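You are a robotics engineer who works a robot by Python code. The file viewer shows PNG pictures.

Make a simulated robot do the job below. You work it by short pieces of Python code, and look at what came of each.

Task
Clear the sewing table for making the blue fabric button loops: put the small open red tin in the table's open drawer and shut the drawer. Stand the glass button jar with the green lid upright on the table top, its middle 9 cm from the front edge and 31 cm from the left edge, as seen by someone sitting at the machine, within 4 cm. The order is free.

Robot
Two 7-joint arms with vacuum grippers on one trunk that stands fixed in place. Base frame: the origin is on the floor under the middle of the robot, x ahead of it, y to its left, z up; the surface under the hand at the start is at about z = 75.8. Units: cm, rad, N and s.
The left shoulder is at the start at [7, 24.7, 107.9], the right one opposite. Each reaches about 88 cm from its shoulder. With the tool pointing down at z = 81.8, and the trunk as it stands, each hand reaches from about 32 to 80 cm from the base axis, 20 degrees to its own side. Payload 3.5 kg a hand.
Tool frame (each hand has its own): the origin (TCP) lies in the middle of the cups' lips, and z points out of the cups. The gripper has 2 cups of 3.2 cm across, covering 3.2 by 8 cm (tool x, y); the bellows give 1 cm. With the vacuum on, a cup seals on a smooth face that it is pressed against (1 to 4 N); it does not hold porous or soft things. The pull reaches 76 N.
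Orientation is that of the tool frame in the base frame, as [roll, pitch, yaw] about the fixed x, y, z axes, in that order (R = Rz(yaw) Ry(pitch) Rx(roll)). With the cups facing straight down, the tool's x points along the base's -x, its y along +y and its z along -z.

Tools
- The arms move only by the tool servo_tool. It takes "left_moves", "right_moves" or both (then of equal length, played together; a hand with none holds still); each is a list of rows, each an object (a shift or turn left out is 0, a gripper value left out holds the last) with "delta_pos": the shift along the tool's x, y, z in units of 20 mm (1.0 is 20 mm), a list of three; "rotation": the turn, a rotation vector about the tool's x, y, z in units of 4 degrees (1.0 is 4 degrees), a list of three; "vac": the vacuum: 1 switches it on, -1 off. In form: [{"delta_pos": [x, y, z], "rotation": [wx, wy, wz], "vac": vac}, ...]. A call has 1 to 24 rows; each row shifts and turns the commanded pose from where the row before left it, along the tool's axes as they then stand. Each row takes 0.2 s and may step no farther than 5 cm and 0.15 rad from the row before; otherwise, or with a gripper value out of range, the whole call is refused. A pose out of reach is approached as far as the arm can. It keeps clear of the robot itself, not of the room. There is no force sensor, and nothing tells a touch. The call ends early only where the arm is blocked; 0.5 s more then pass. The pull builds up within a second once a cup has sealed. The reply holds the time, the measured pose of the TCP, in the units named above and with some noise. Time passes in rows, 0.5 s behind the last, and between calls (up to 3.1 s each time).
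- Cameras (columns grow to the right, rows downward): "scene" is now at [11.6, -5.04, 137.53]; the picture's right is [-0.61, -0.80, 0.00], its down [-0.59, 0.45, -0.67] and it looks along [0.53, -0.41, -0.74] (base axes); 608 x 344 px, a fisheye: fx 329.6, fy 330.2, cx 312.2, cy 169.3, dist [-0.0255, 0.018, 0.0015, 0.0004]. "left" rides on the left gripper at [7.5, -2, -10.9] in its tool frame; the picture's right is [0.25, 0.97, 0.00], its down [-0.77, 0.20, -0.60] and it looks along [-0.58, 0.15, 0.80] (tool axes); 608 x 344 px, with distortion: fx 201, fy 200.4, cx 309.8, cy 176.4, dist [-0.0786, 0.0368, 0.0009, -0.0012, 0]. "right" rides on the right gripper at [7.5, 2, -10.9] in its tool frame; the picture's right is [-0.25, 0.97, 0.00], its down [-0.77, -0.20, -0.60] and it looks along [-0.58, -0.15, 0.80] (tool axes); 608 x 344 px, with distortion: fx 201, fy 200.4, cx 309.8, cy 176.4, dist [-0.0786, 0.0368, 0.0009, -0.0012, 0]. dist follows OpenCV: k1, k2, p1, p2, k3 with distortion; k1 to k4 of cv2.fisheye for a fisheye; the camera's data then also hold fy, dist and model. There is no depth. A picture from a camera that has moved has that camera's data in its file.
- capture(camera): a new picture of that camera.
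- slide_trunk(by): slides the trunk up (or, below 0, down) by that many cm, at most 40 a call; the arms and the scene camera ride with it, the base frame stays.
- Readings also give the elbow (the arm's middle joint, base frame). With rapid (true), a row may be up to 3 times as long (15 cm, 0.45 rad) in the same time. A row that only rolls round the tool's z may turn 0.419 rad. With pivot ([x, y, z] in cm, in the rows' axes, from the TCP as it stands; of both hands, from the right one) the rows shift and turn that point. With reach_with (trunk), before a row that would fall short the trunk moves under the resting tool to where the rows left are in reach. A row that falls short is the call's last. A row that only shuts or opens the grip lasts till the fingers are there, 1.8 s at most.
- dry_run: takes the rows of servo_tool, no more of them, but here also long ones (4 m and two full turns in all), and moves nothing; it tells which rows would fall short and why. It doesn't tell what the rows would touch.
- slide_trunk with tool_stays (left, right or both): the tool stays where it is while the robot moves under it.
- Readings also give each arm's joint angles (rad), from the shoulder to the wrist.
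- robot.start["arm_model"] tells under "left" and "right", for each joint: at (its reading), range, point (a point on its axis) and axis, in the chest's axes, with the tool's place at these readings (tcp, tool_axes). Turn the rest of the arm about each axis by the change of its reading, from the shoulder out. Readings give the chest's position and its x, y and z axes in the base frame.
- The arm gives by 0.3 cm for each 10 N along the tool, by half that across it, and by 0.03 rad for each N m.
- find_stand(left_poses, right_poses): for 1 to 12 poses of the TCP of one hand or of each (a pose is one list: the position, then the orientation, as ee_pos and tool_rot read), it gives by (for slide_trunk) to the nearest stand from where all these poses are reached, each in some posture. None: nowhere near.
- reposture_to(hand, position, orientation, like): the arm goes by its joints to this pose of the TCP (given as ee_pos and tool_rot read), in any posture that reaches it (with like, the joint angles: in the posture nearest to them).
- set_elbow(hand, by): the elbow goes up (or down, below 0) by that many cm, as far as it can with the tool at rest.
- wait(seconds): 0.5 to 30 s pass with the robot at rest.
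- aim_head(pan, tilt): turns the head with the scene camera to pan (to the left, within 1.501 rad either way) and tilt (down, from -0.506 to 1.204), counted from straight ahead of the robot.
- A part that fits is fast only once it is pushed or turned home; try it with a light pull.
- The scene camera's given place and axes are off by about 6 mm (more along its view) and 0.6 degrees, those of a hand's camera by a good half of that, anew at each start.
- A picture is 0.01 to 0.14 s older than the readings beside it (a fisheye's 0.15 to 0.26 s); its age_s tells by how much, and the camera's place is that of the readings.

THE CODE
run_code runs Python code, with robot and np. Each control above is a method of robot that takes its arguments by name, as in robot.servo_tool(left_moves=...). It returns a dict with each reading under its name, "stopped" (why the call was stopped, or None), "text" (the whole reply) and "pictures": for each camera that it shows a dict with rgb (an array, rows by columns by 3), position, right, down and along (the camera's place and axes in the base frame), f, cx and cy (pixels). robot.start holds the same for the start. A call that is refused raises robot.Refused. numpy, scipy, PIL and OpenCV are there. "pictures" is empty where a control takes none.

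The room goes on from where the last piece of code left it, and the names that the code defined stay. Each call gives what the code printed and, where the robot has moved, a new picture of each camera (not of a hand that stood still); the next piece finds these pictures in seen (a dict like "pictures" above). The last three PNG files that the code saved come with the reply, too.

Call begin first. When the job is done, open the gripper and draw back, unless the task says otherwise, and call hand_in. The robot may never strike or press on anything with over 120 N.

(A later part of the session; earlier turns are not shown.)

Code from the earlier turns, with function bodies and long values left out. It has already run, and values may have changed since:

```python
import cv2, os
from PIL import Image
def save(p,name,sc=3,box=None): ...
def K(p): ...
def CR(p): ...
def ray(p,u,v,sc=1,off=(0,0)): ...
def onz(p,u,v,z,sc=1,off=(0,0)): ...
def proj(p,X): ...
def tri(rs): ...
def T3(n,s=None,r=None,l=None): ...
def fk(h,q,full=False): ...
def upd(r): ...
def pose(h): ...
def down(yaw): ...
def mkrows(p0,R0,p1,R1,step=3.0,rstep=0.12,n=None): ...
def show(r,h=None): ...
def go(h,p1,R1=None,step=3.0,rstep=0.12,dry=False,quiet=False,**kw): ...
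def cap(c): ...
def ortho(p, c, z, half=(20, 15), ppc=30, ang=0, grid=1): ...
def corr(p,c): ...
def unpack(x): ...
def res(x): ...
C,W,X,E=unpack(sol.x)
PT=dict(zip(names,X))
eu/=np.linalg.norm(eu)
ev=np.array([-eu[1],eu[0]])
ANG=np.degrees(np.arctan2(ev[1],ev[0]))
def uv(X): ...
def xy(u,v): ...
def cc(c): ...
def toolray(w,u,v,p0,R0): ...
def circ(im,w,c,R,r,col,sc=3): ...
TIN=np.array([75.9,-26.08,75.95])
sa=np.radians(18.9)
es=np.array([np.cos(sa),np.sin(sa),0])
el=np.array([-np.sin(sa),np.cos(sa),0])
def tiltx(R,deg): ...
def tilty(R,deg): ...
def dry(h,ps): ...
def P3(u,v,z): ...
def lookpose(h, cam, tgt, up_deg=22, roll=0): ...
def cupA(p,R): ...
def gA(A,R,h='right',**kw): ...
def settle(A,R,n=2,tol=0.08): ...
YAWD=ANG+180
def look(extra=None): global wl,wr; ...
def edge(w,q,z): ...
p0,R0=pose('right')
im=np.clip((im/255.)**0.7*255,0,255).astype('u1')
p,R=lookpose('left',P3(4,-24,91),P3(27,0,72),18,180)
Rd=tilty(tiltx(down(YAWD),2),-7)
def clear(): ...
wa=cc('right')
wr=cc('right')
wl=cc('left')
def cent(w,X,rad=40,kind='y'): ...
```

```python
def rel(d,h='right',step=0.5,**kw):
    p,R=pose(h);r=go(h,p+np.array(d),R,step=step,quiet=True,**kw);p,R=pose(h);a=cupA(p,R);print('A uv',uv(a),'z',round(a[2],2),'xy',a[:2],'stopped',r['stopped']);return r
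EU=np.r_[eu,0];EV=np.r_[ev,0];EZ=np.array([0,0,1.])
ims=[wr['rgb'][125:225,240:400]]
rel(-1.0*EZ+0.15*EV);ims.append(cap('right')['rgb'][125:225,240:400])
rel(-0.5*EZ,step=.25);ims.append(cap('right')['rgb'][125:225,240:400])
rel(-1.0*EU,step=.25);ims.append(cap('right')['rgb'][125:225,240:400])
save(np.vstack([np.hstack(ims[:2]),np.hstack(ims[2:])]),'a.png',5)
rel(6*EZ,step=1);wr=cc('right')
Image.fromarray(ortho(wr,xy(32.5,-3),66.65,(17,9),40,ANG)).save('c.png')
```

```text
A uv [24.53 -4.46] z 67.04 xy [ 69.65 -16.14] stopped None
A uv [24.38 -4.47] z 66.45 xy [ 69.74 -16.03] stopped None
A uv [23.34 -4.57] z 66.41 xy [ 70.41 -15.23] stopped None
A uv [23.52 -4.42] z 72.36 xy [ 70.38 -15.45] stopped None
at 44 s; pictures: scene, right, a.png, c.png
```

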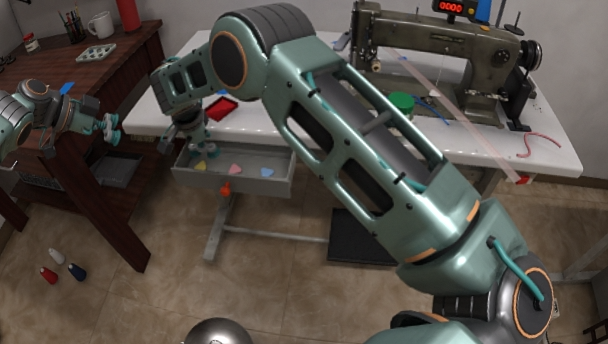

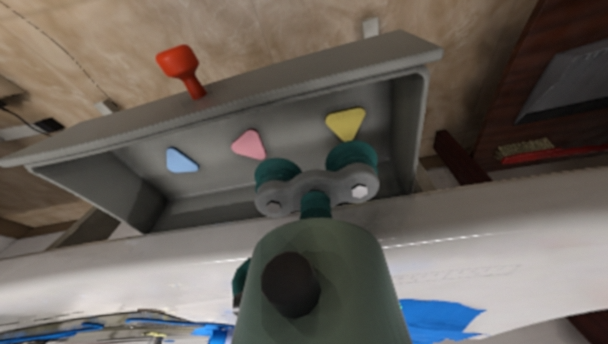

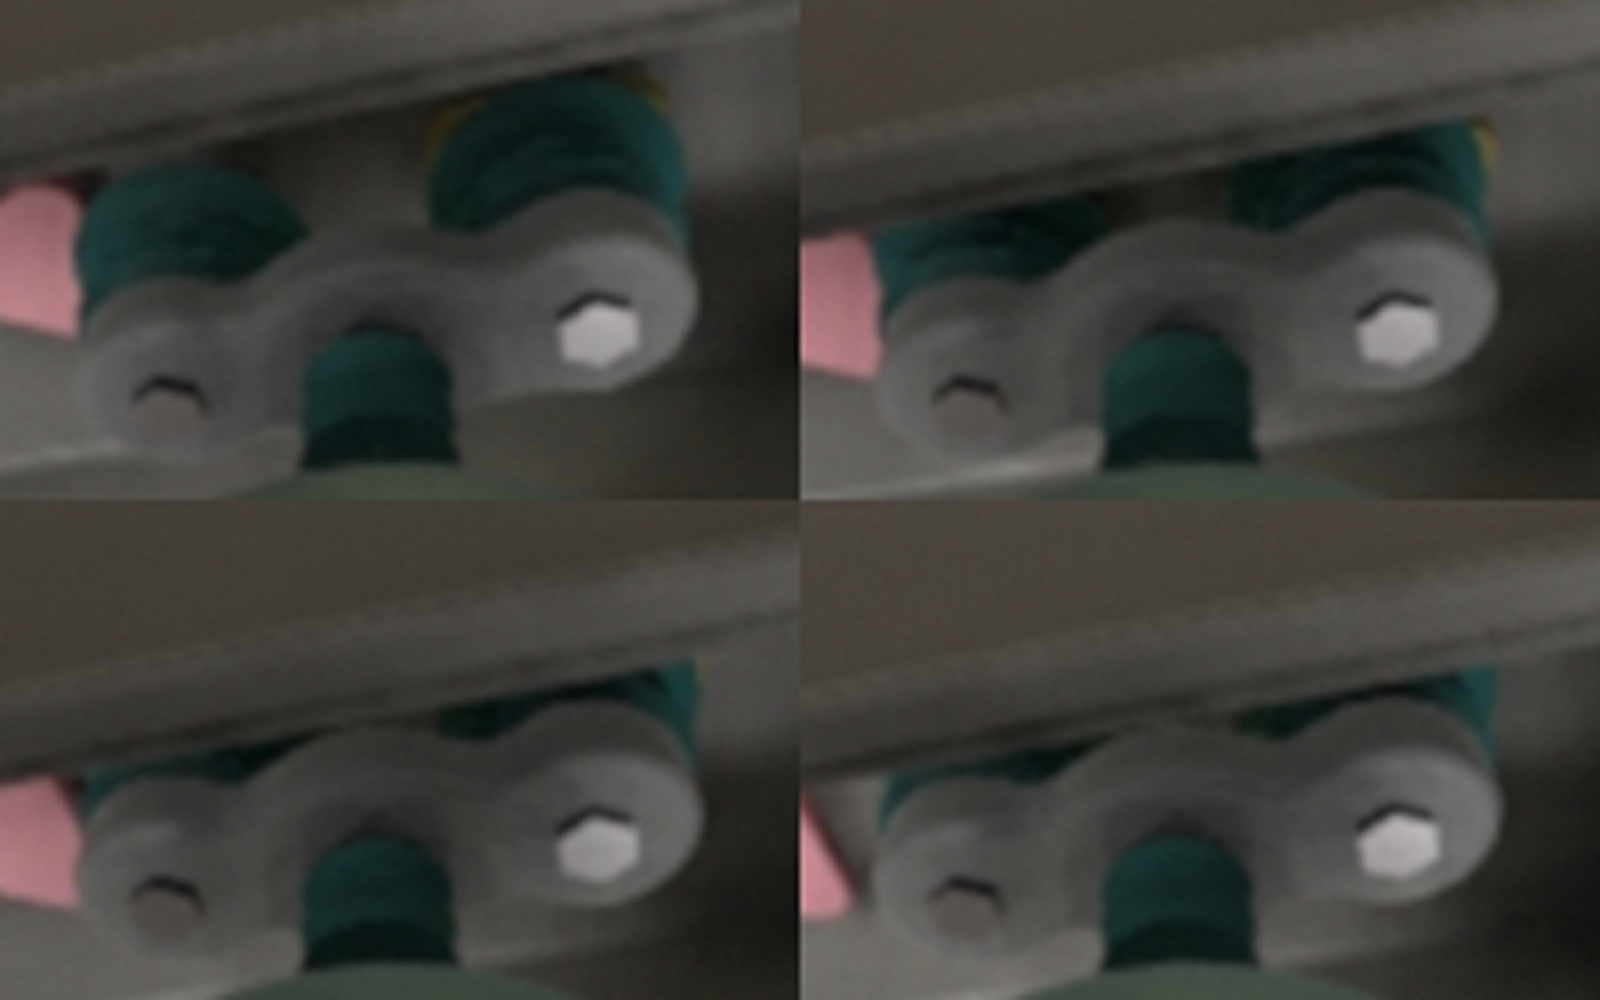

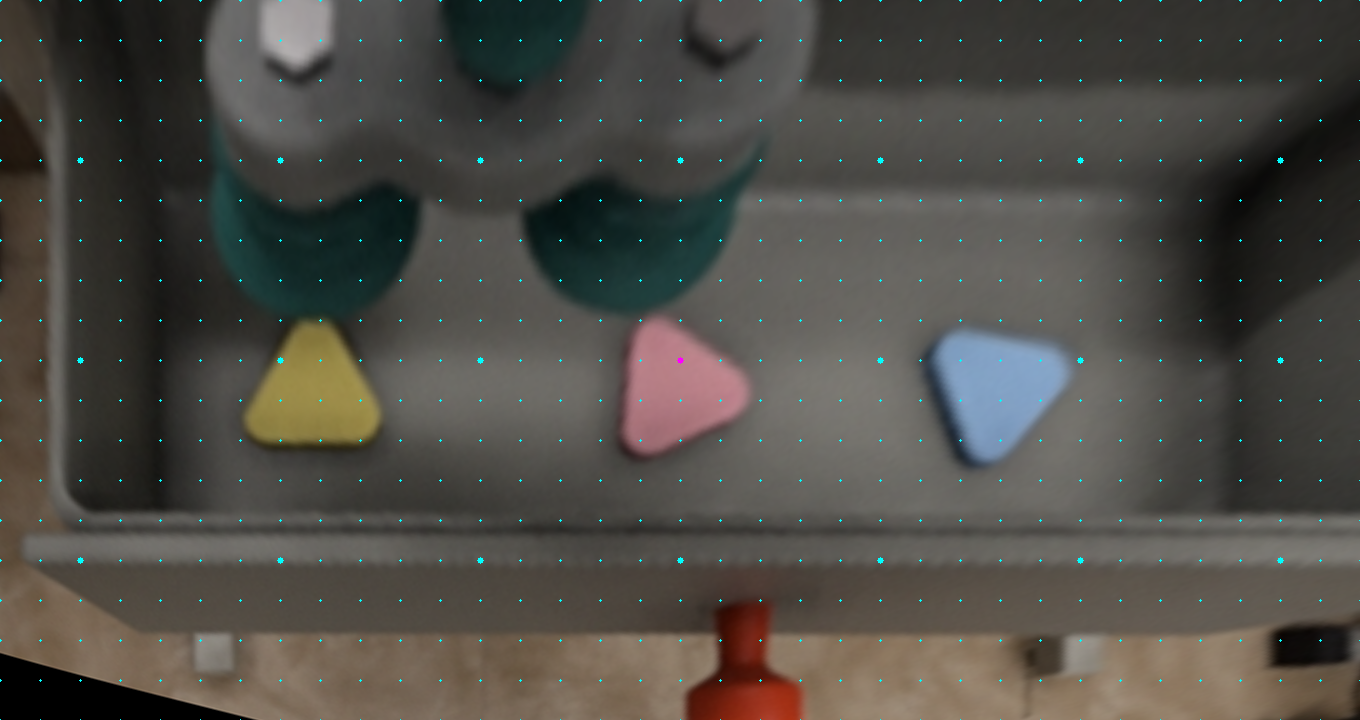

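```python
gA(P3(23.3,-4.55,68),Rd,step=1,quiet=True);settle(P3(23.3,-4.55,68),Rd);clear()
gA(P3(23.3,-4.55,66.5),Rd,step=.3,quiet=True);rel([0,0,0])
rel(-1.05*EU,step=.25)
rel(2*EZ,step=.7);rel(6*EZ,step=1.5);wr=cc('right');wd=wr
Image.fromarray(ortho(wr,xy(32.5,-3),66.65,(17,9),40,ANG)).save('c.png')
```

```text
cupA [ 70.42 -15.17  67.99] uv [23.29 -4.6 ] err [-0.03  0.04 -0.01] rot err [-0.03 -0.32  0.47]
 block [24.09 -0.85] 74.86; block [26.89 -0.87] 74.95; block [25.38 -1.29] 78.27;
A uv [23.37 -4.46] z 66.59 xy [ 70.46 -15.33] stopped None
A uv [22.27 -4.56] z 66.53 xy [ 71.17 -14.48] stopped None
A uv [22.3 -4.6] z 68.42 xy [ 71.12 -14.47] stopped None
A uv [22.31 -4.35] z 74.54 xy [ 71.3  -14.65] stopped None
at 51 s; pictures: scene, right, c.png
```

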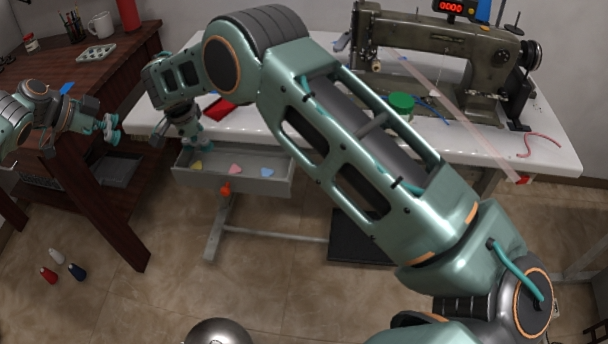

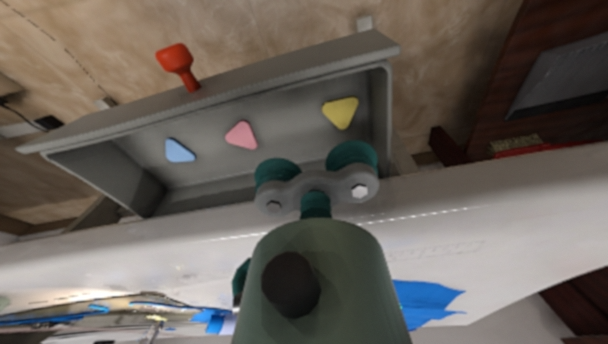

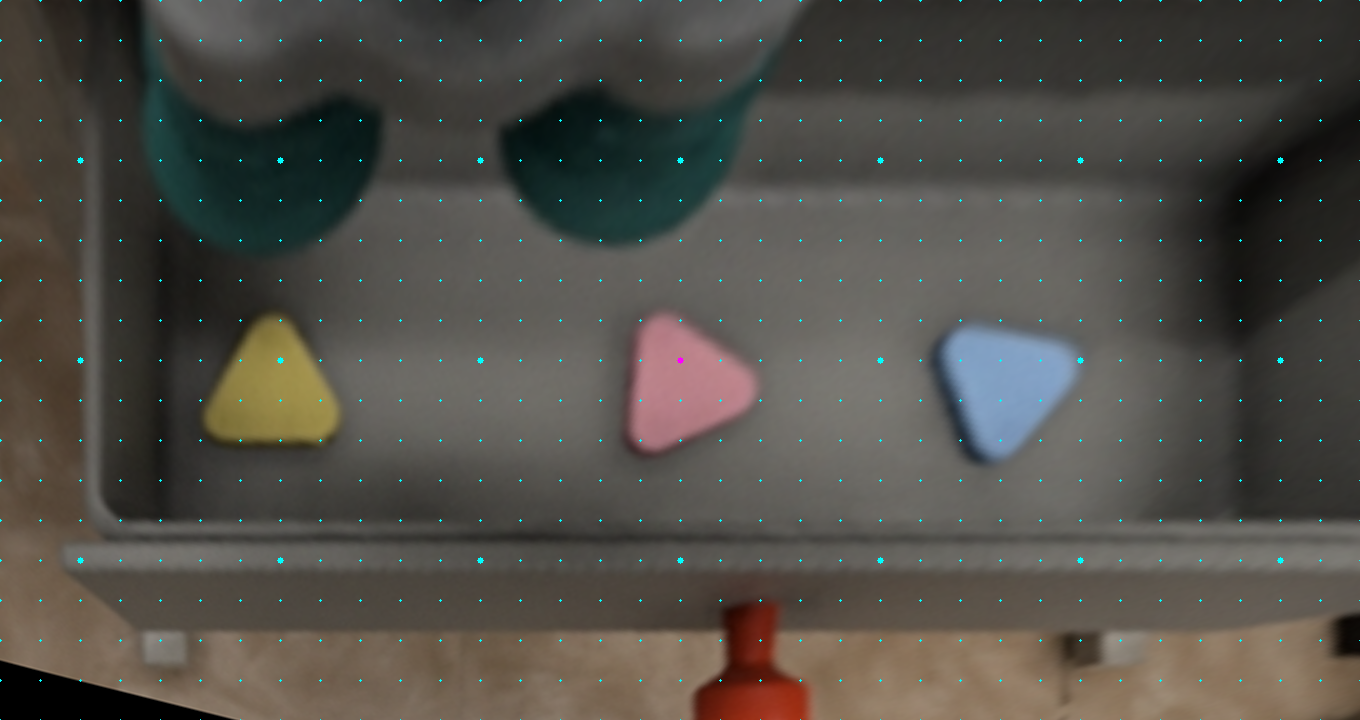

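```python
rel(7*EZ,step=2)
Rg=tiltx(down(108.9),6);AG=TIN+1.1*el-0.35*es
gA(AG+[0,0,5],Rg,step=1.5,rstep=.08);settle(AG+[0,0,5],Rg)
w1=cc('right')
gA(AG+[0,0,2.2],Rg,step=.7);settle(AG+[0,0,2.2],Rg)
wr=cc('right');wl=cc('left')
def tinbox(c,a,z0,h=1.15,L=7.1,Wd=5.5):
    s=np.array([np.cos(a),np.sin(a),0]);l=np.array([-np.sin(a),np.cos(a),0])
    b=np.array([np.r_[c[:2],z0]+i*s*Wd/2+j*l*L/2 for i,j in((1,1),(1,-1),(-1,-1),(-1,1))]);return b,b+[0,0,h]
def overlay(w,polys,box,sc=6,circs=()):
    im=cv2.resize(w['rgb'],None,fx=sc,fy=sc,interpolation=cv2.INTER_CUBIC)
    for P_,col in polys:
        Q=np.vstack([np.linspace(P_[i],P_[(i+1)%len(P_)],8) for i in range(len(P_))])
        cv2.polylines(im,[np.round((proj(w,Q)+.5)*sc-.5).astype(np.int32)],True,col,1)
    for c,R,r,col in circs: circ(im,w,c,R,r,col,sc)
    return im[box[1]*sc:box[3]*sc,box[0]*sc:box[2]*sc]
b,t=tinbox(TIN,sa,75.85)
p,R=pose('right');A=cupA(p,R);B=p-2.4*R[:,1]
cs=[(np.r_[A[:2],75.9],np.eye(3),1.6,(255,255,255)),(np.r_[B[:2],75.9],np.eye(3),1.6,(255,255,255))]
Image.fromarray(np.vstack([overlay(w,[(b,(0,255,0)),(t,(255,255,0))],(220,80,440,230),5,cs) for w in(w1,wr)])).save('a.png');save(wl,'b.png',7,(260,70,410,200))
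```

```text
A uv [22.17 -4.6 ] z 81.57 xy [ 71.22 -14.38] stopped None
t 53.8 stopped None chest 96.04
right [72.86, -26.12, 81.14] [-3.039, 0.002, 1.899] q [1.874, -0.031, 0.035, 0.511, 0.464, -1.449, 0.827] elb [41.86, -23.21, 103.44]
cupA [ 75.26 -25.04  80.9 ] uv [26.83  5.81] err [ 0.04  0.11 -0.05] rot err [ 0.11  0.34 -0.06]
t 56.3 stopped None chest 96.04
right [73.14, -26.03, 78.41] [-3.037, 0.004, 1.899] q [1.822, -0.031, 0.042, 0.482, 0.449, -1.424, 0.843] elb [42.46, -23.61, 101.84]
cupA [ 75.25 -25.2   78.23] uv [26.94  5.91] err [ 0.04 -0.04  0.08] rot err [-0.01 -0.12 -0.01]
at 58 s; pictures: scene, right, a.png, b.png
```

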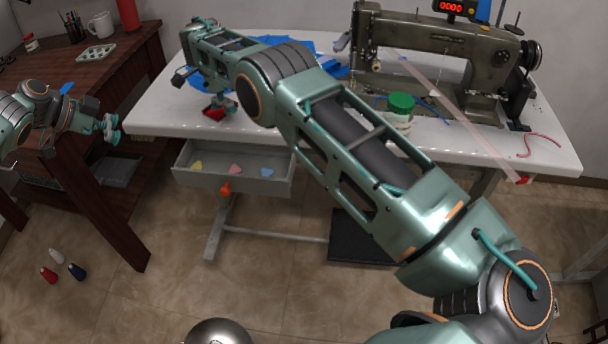

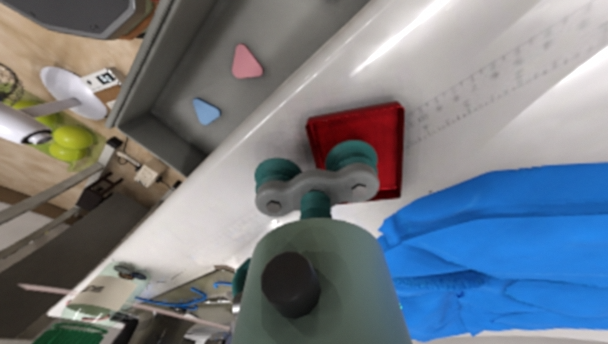

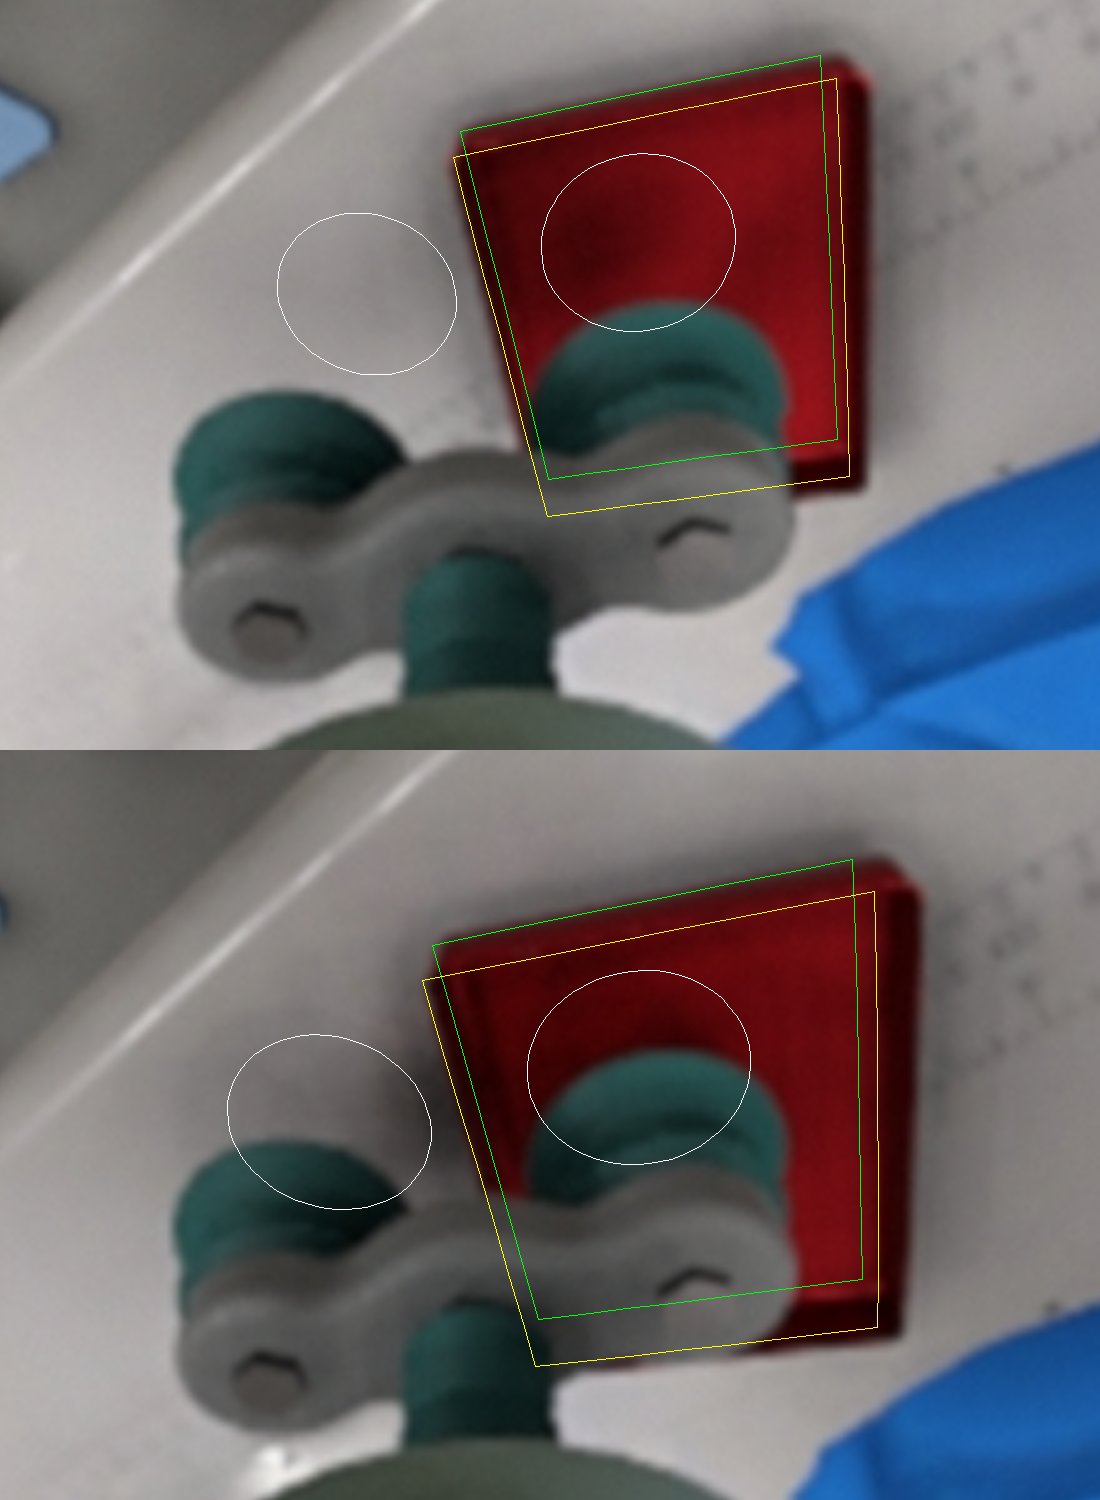

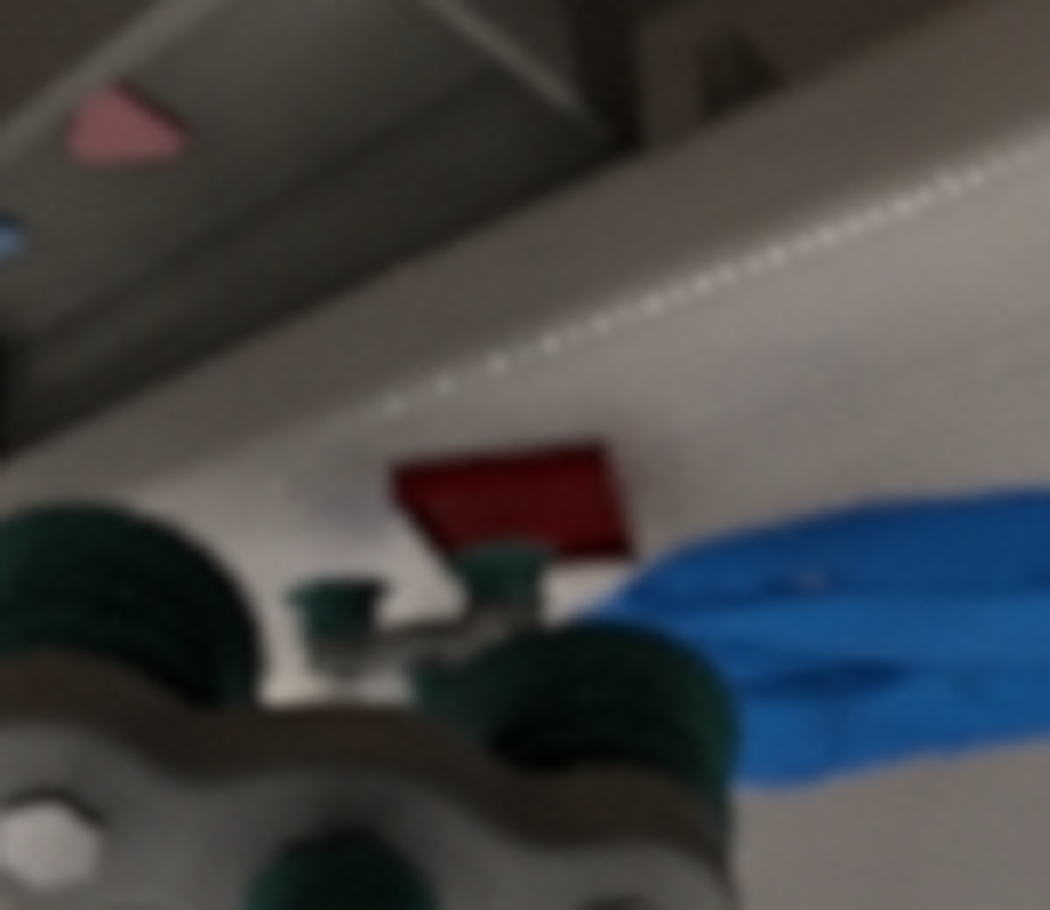

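```python
def rz(w,u,v): return ray(w,u,v,5,(220,80))
obs={'ta':[rz(w1,864,488),rz(wr,902,586),ray(W['r2'],1442,277,3),ray(W['r3'],1252,216,3),ray(W['r4'],1254,431,3),ray(W['r5'],1163,740,3),ray(W['r6'],1213,872,3)],
'tfa':[rz(w1,845,458),rz(wr,880,547),ray(W['r2'],1420,270,3),ray(W['r3'],1238,213,3),ray(W['r4'],1247,420,3)],
'td':[rz(w1,870,84),rz(wr,920,147),ray(W['r2'],1425,56,3),ray(W['r5'],1238,646,3),ray(W['r6'],1290,802,3),ray(W['r4'],1200,262,3)],
'tdb':[rz(w1,840,57),rz(wr,880,110),ray(W['r5'],1230,628,3),ray(W['r6'],1282,787,3),ray(W['r4'],1187,252,3)],
'tcb':[rz(w1,463,130),rz(wr,440,187),ray(W['r5'],1114,612,3),ray(W['r6'],1168,778,3)],
'tc':[rz(w1,453,153),rz(wr,425,225),ray(W['r4'],1029,345,3),ray(W['r3'],995,107,3)]}
for k,v in obs.items():
    X_,e_=tri(v);print(k,X_,'s,l',round((X_-TIN)@es,2),round((X_-TIN)@el,2),e_)
```

```text
ta [ 79.82 -28.54  77.08] s,l 2.91 -3.6 [0.16 0.2  0.04 0.11 0.17 0.1  0.07]
tfa [ 79.66 -28.43  76.38] s,l 2.8 -3.45 [0.13 0.13 0.13 0.06 0.04]
td [ 77.86 -21.9   76.82] s,l 3.21 3.32 [0.03 0.1  0.07 0.03 0.07 0.18]
tdb [ 77.58 -21.75  76.12] s,l 2.99 3.55 [0.02 0.03 0.07 0.04 0.08]
tcb [ 72.21 -23.54  76.11] s,l -2.67 3.6 [0.05 0.16 0.06 0.22]
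tc [ 72.12 -23.52  76.85] s,l -2.75 3.64 [0.08 0.09 0.13 0.04]
at 58 s; pictures: none, as the robot has not moved
```

```python
def vac(v,n=3,h='right'):
    r=upd(robot.servo_tool(**{h+'_moves':[{'vac':v}]+[{'delta_pos':[0,0,0]}]*(n-1)}));return r
def crop(w): return w['rgb'][110:235,235:430]
def sheet(ims,name,sc=4,nc=2):
    while len(ims)%nc: ims=ims+[ims[0]*0]
    save(np.vstack([np.hstack(ims[i:i+nc]) for i in range(0,len(ims),nc)]),name,sc)
ref=wr
def bolts(w,ref=None):
    ref=ref or REF;out=[]
    g=lambda w:cv2.resize(cv2.cvtColor(w['rgb'],cv2.COLOR_RGB2GRAY),None,fx=5,fy=5,interpolation=cv2.INTER_CUBIC)
    a,b=g(ref),g(w)
    for (u,v) in((274,204),(359,189)):
        t=a[(v-8)*5:(v+5)*5,(u-10)*5:(u+10)*5];s=b[(v-16)*5:(v+20)*5,(u-20)*5:(u+20)*5]
        m=cv2.matchTemplate(s,t,cv2.TM_CCOEFF_NORMED);j,i=np.unravel_index(m.argmax(),m.shape);out.append(((i-50)/5,(j-40)/5))
    return out
REF=wr
ims=[]
for z in [77.0,76.4,76.1]:
    gA(np.r_[AG[:2],z],Rg,step=.3,quiet=True);p,R=pose('right');w=cc('right');print(cupA(p,R),bolts(w));ims.append(crop(w))
sheet(ims,'a.png')
```

```text
[ 75.23 -25.09  77.02] [(np.float64(0.0), np.float64(0.0)), (np.float64(-0.2), np.float64(0.0))]
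[ 75.26 -25.22  76.31] [(np.float64(-0.6), np.float64(4.6)), (np.float64(1.2), np.float64(4.4))]
[ 75.2  -25.12  76.19] [(np.float64(-0.8), np.float64(6.4)), (np.float64(1.8), np.float64(4.6))]
at 61 s; pictures: scene, right, a.png
```

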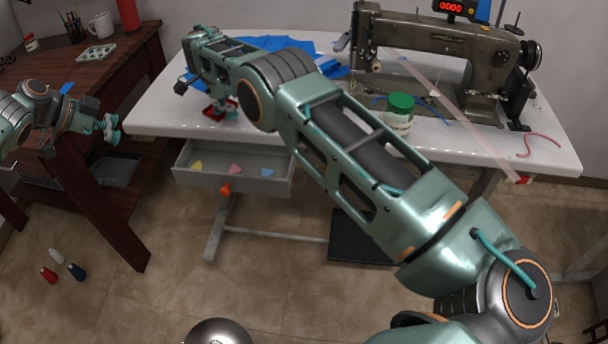

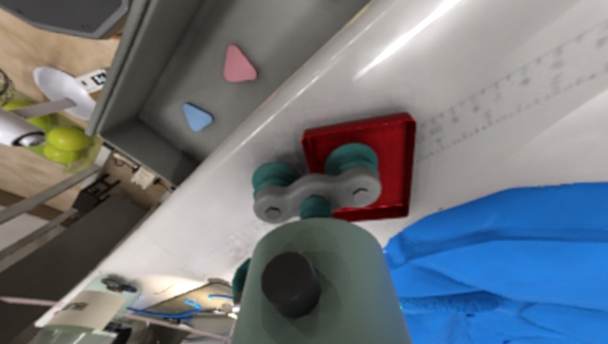

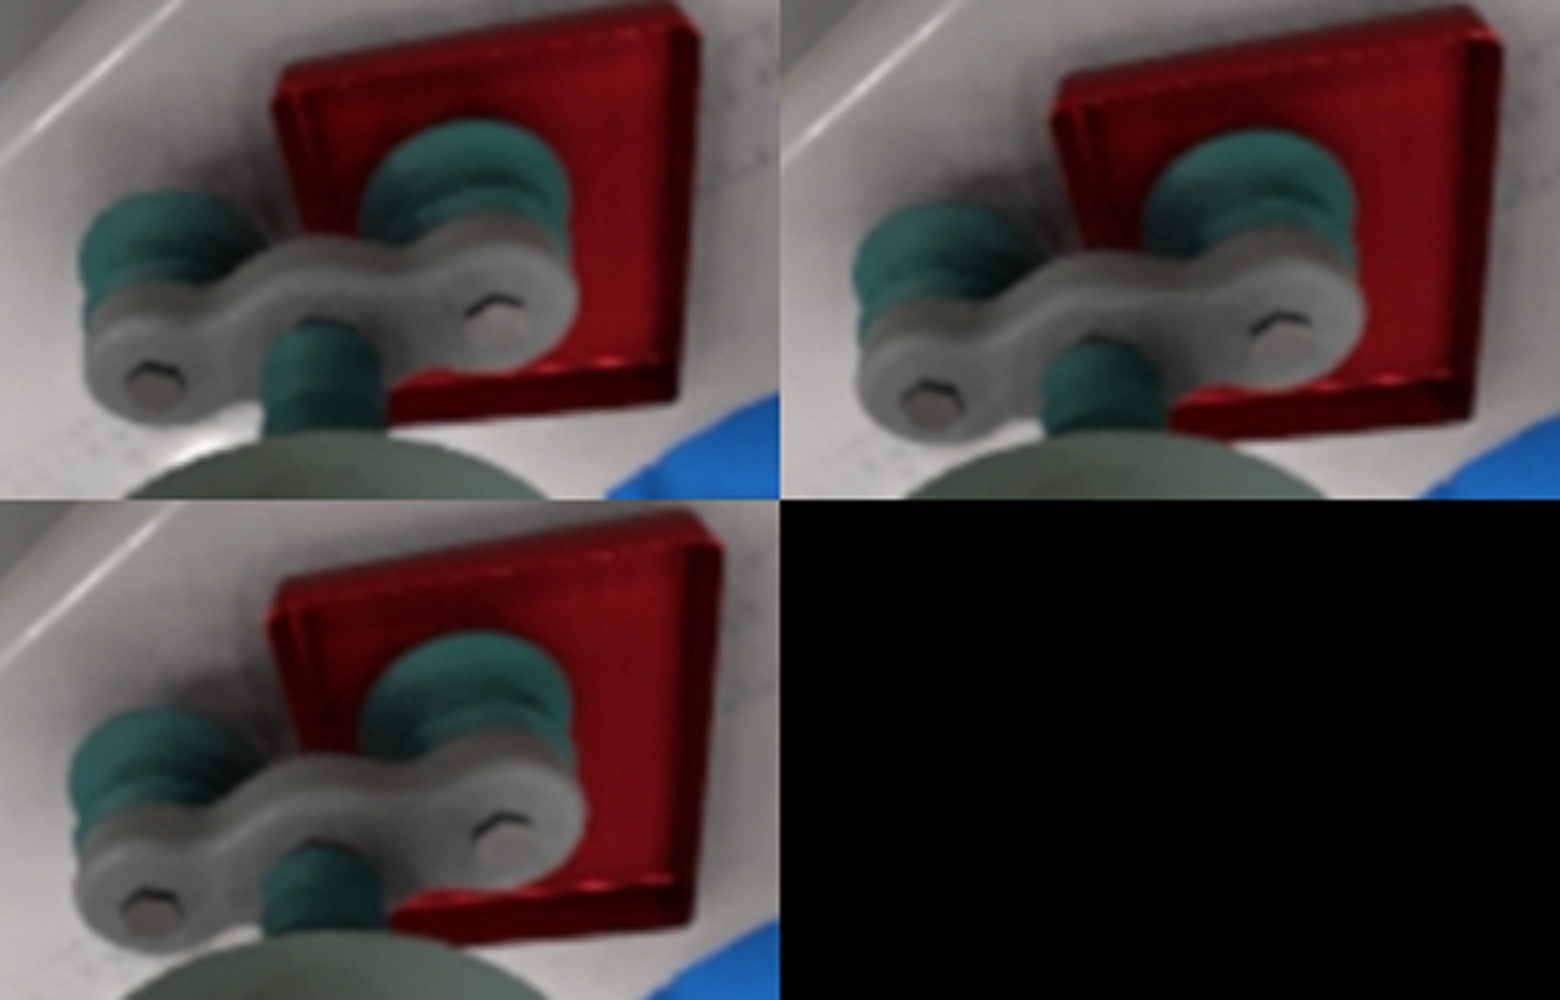

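```python
p,R=pose('right');w=cc('right');wl=cc('left')
for y in(-2.4,2.4):
    for z in (-2.6,0):
        X=np.array([0 if z else 1.6,y,z]);q0=proj(w,p+R@X)[0];print(y,z,q0,'dz',proj(w,p+R@(X+[0,0,-.4]))[0]-q0,'dy',proj(w,p+R@(X+[0,.1,0]))[0]-q0,'dx',proj(w,p+R@(X+[.1,0,0]))[0]-q0)
print(bolts(w),cupA(p,R))
im=np.clip((wl['rgb']/255.)**0.6*255,0,255).astype('u1');save(im,'b.png',12,(290,110,370,175))
ws=cc('scene');save(ws,'c.png',12,(185,80,255,135))
Image.fromarray(np.vstack([overlay(x,[],(240,110,430,235),7) for x in(REF,w)])).save('a.png')
```

```text
-2.4 -2.6 [275.21 203.55] dz [-0.96  5.19] dy [ 1.67 -0.32] dx [-0.63 -1.23]
-2.4 0 [271.69 155.82] dz [-0.99  3.45] dy [ 1.52 -0.36] dx [-0.58 -1.34]
2.4 -2.6 [361.13 186.82] dz [1.6  5.03] dy [ 1.89 -0.37] dx [-0.19 -1.41]
2.4 0 [348.99 137.94] dz [1.14 3.15] dy [ 1.69 -0.38] dx [-0.25 -1.51]
[(np.float64(-0.8), np.float64(6.4)), (np.float64(1.8), np.float64(4.6))] [ 75.2  -25.12  76.19]
at 61 s; pictures: b.png, c.png, a.png
```

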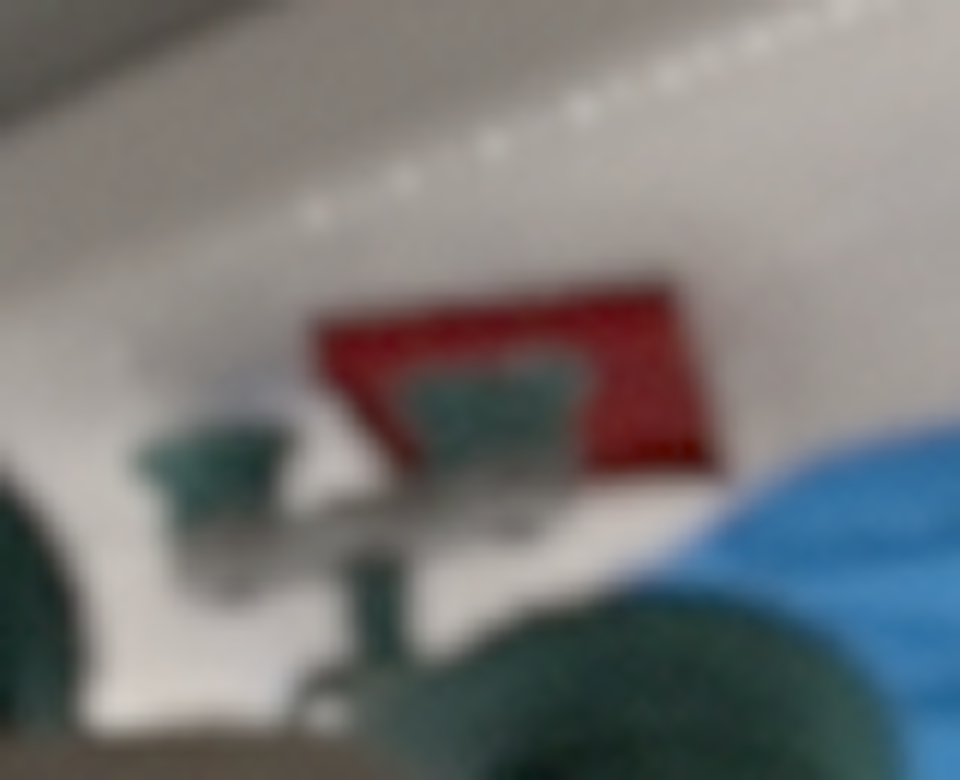

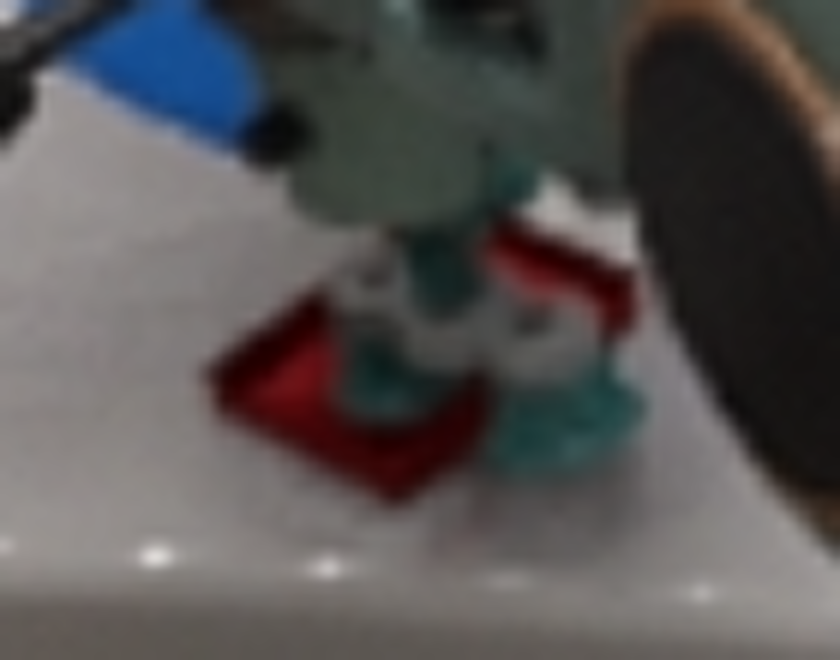

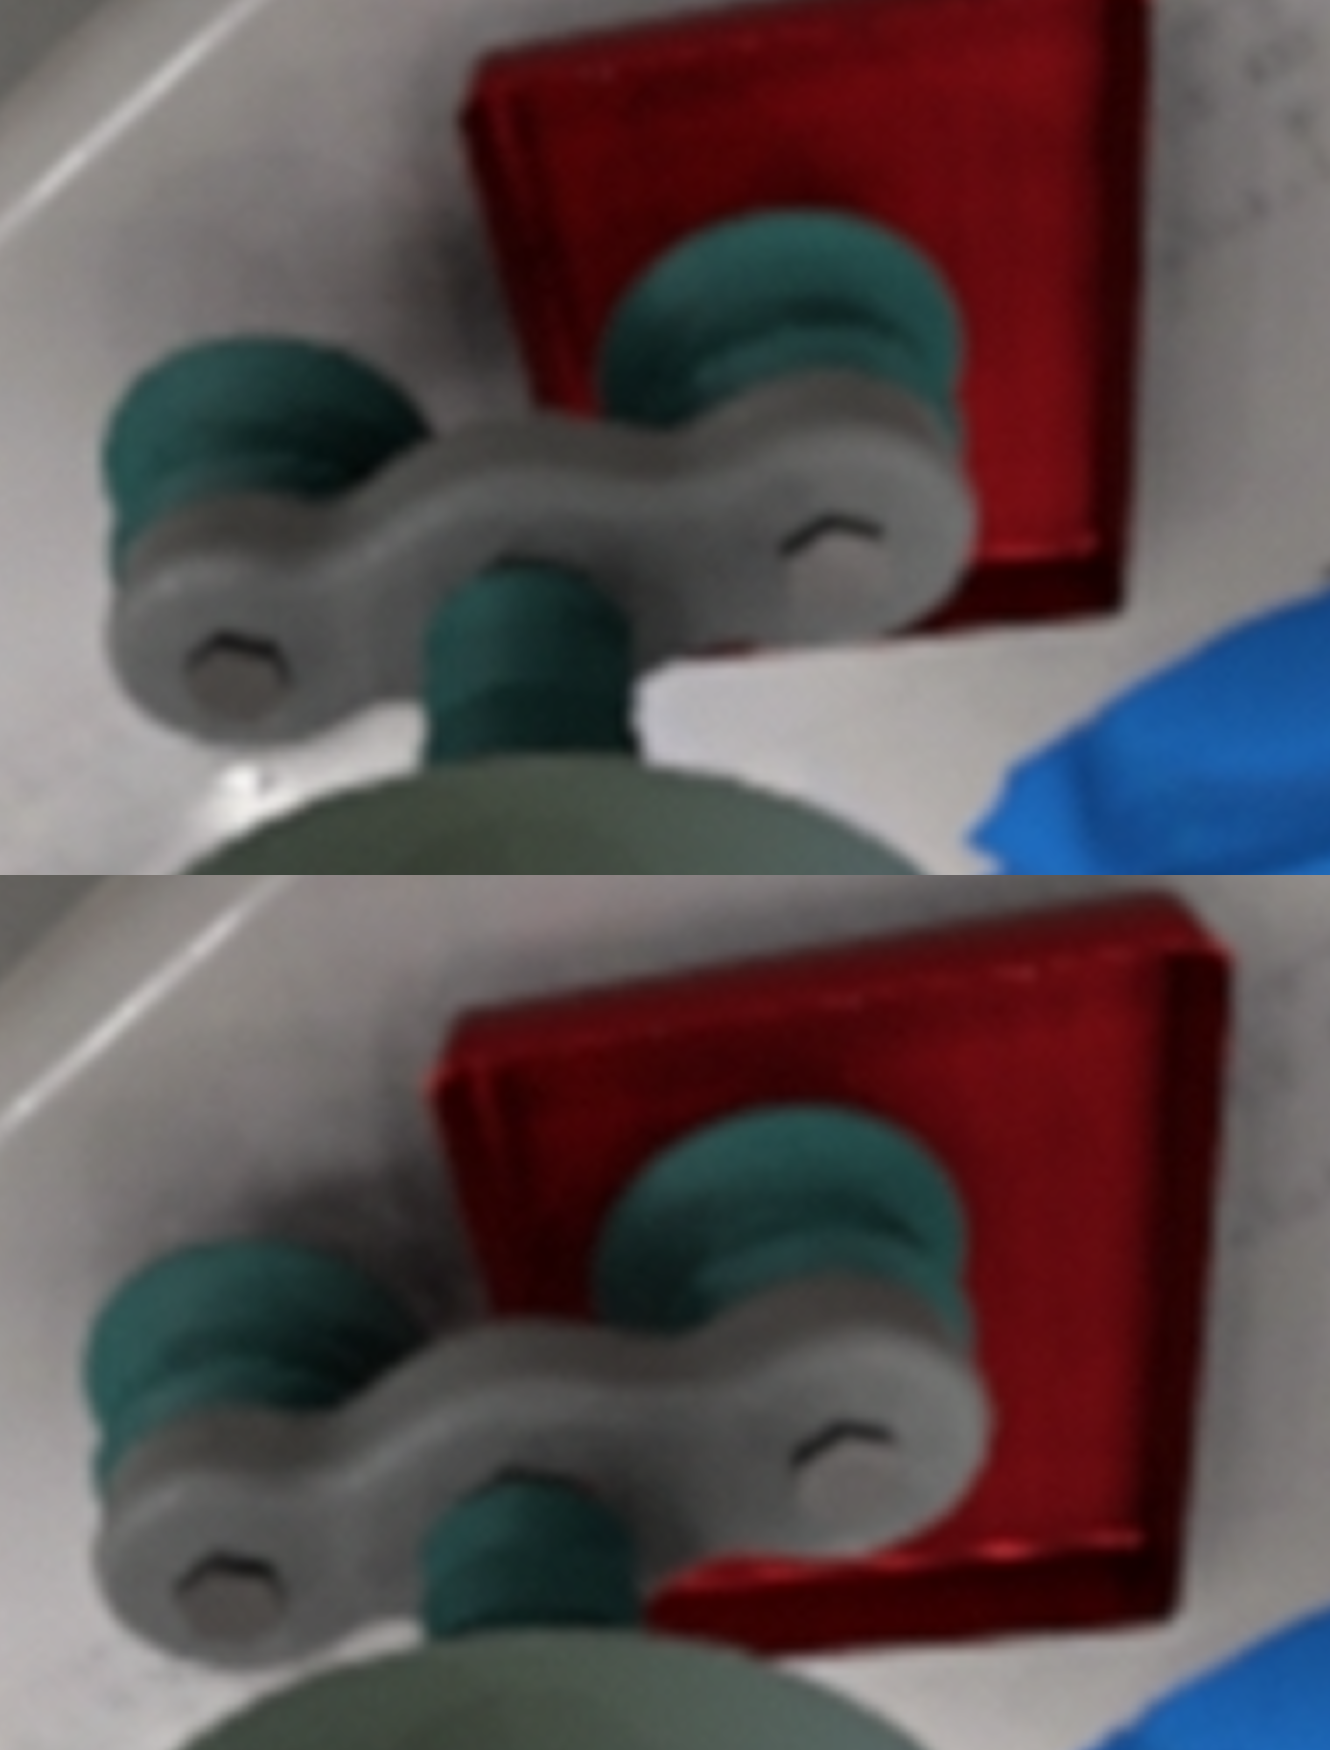

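```python
vac(1,7);w=cc('right');print(bolts(w));ims=[crop(w)]
rel(0.8*EZ,step=.3);w=cc('right');print(bolts(w));ims.append(crop(w))
rel(1.0*EZ,step=.3);w=cc('right');print(bolts(w));ims.append(crop(w))
sheet(ims,'a.png')
```

```text
[(np.float64(-1.0), np.float64(5.6)), (np.float64(1.4), np.float64(4.2))]
A uv [26.84  5.81] z 76.92 xy [ 75.25 -25.06] stopped None
[(np.float64(0.0), np.float64(0.0)), (np.float64(0.0), np.float64(0.2))]
A uv [26.91  5.93] z 77.89 xy [ 75.29 -25.19] stopped None
[(np.float64(0.0), np.float64(0.0)), (np.float64(0.0), np.float64(0.0))]
at 64 s; pictures: scene, right, a.png
```

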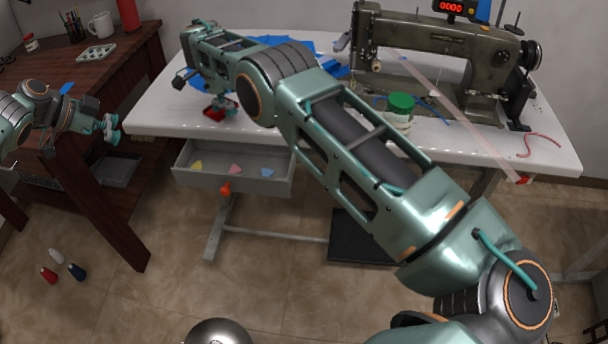

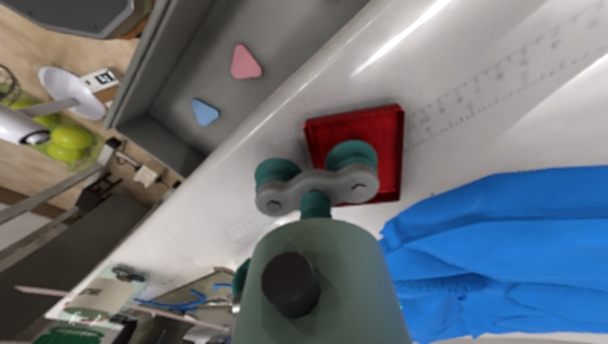

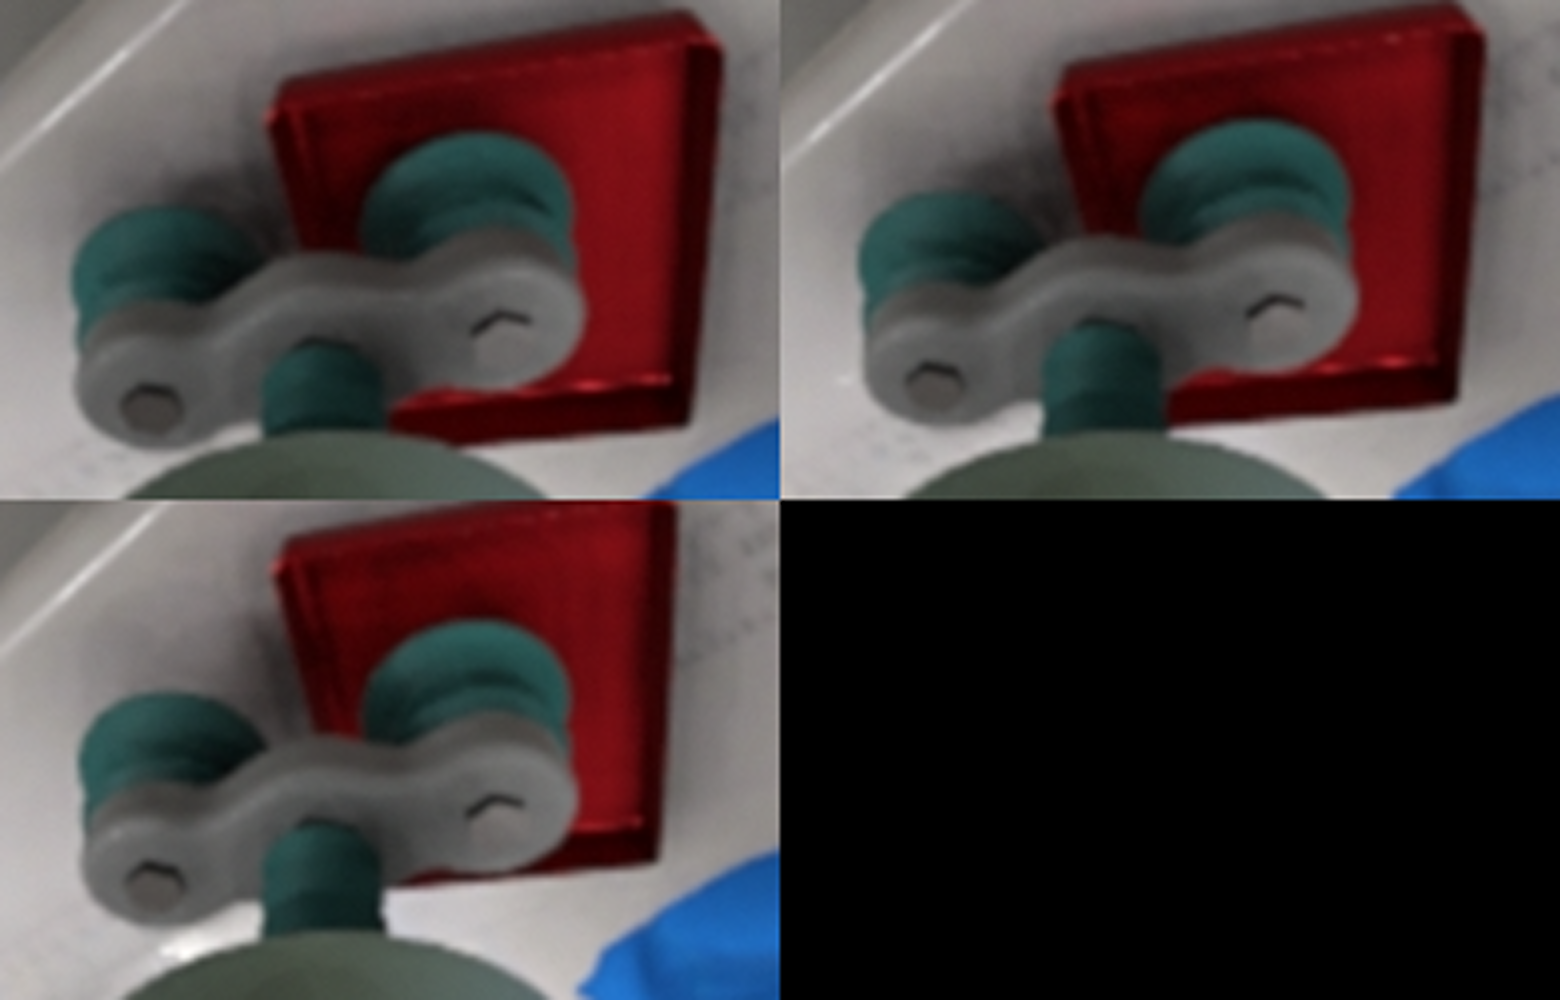

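```python
vac(-1,2)
rel(3*EZ-2*es,step=1)
TIN=TIN+0.14*es;TIN[2]=76.0
Rg=tiltx(down(198.9),9);AG=TIN+1.35*el-0.6*es
print(dry('right',[(AG+[0,0,4]-2.4*Rg[:,1],Rg),(AG-2.4*Rg[:,1],Rg)]))
go('right',np.array([71,-27,82]),Rg,step=1.5,rstep=.1)
gA(AG+[0,0,4],Rg,step=1.5);w1=cc('right')
gA(AG+[0,0,2],Rg,step=.7);settle(AG+[0,0,2],Rg)
wr=cc('right');wl=cc('left')
def tinbox(c,a,z0,h=1.0,L=7.2,Wd=5.72):
    s=np.array([np.cos(a),np.sin(a),0]);l=np.array([-np.sin(a),np.cos(a),0])
    b=np.array([np.r_[c[:2],z0]+i*s*Wd/2+j*l*L/2 for i,j in((1,1),(1,-1),(-1,-1),(-1,1))]);return b,b+[0,0,h]
b,t=tinbox(TIN,sa,75.95)
p,R=pose('right');A=cupA(p,R);B=p-2.4*R[:,1]
cs=[(np.r_[A[:2],76.1],np.eye(3),1.6,(255,255,255)),(np.r_[B[:2],76.1],np.eye(3),1.6,(255,255,255))]
Image.fromarray(np.vstack([overlay(w,[(b,(0,255,0)),(t,(255,255,0))],(220,80,440,230),5,cs) for w in(w1,wr)])).save('a.png');save(wl,'b.png',7,(260,70,410,200))
```

```text
A uv [28.72  4.91] z 81.01 xy [ 73.28 -25.74] stopped None
every row is in reach
t 70.1 stopped None chest 96.04
right [71.01, -27.11, 82.12] [-2.992, -0.003, -2.805] q [2.133, -0.087, -0.183, 1.021, -0.122, -1.068, -0.248] elb [39.01, -22.14, 112.53]
t 71.3 stopped None chest 96.04
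right [75.54, -26.98, 80.25] [-2.984, 0.001, -2.817] q [1.915, -0.047, -0.173, 0.627, -0.094, -1.239, -0.246] elb [41.85, -23.22, 105.15]
t 72.5 stopped None chest 96.04
right [75.89, -27.47, 78.38] [-2.984, 0.001, -2.817] q [1.866, -0.04, -0.175, 0.581, -0.091, -1.234, -0.248] elb [42.14, -23.82, 103.61]
cupA [ 75.04 -24.87  77.92] uv [26.86  5.53] err [ 0.01  0.08 -0.08] rot err [-0.09 -0.06 -0.38]
at 74 s; pictures: scene, right, a.png, b.png
```

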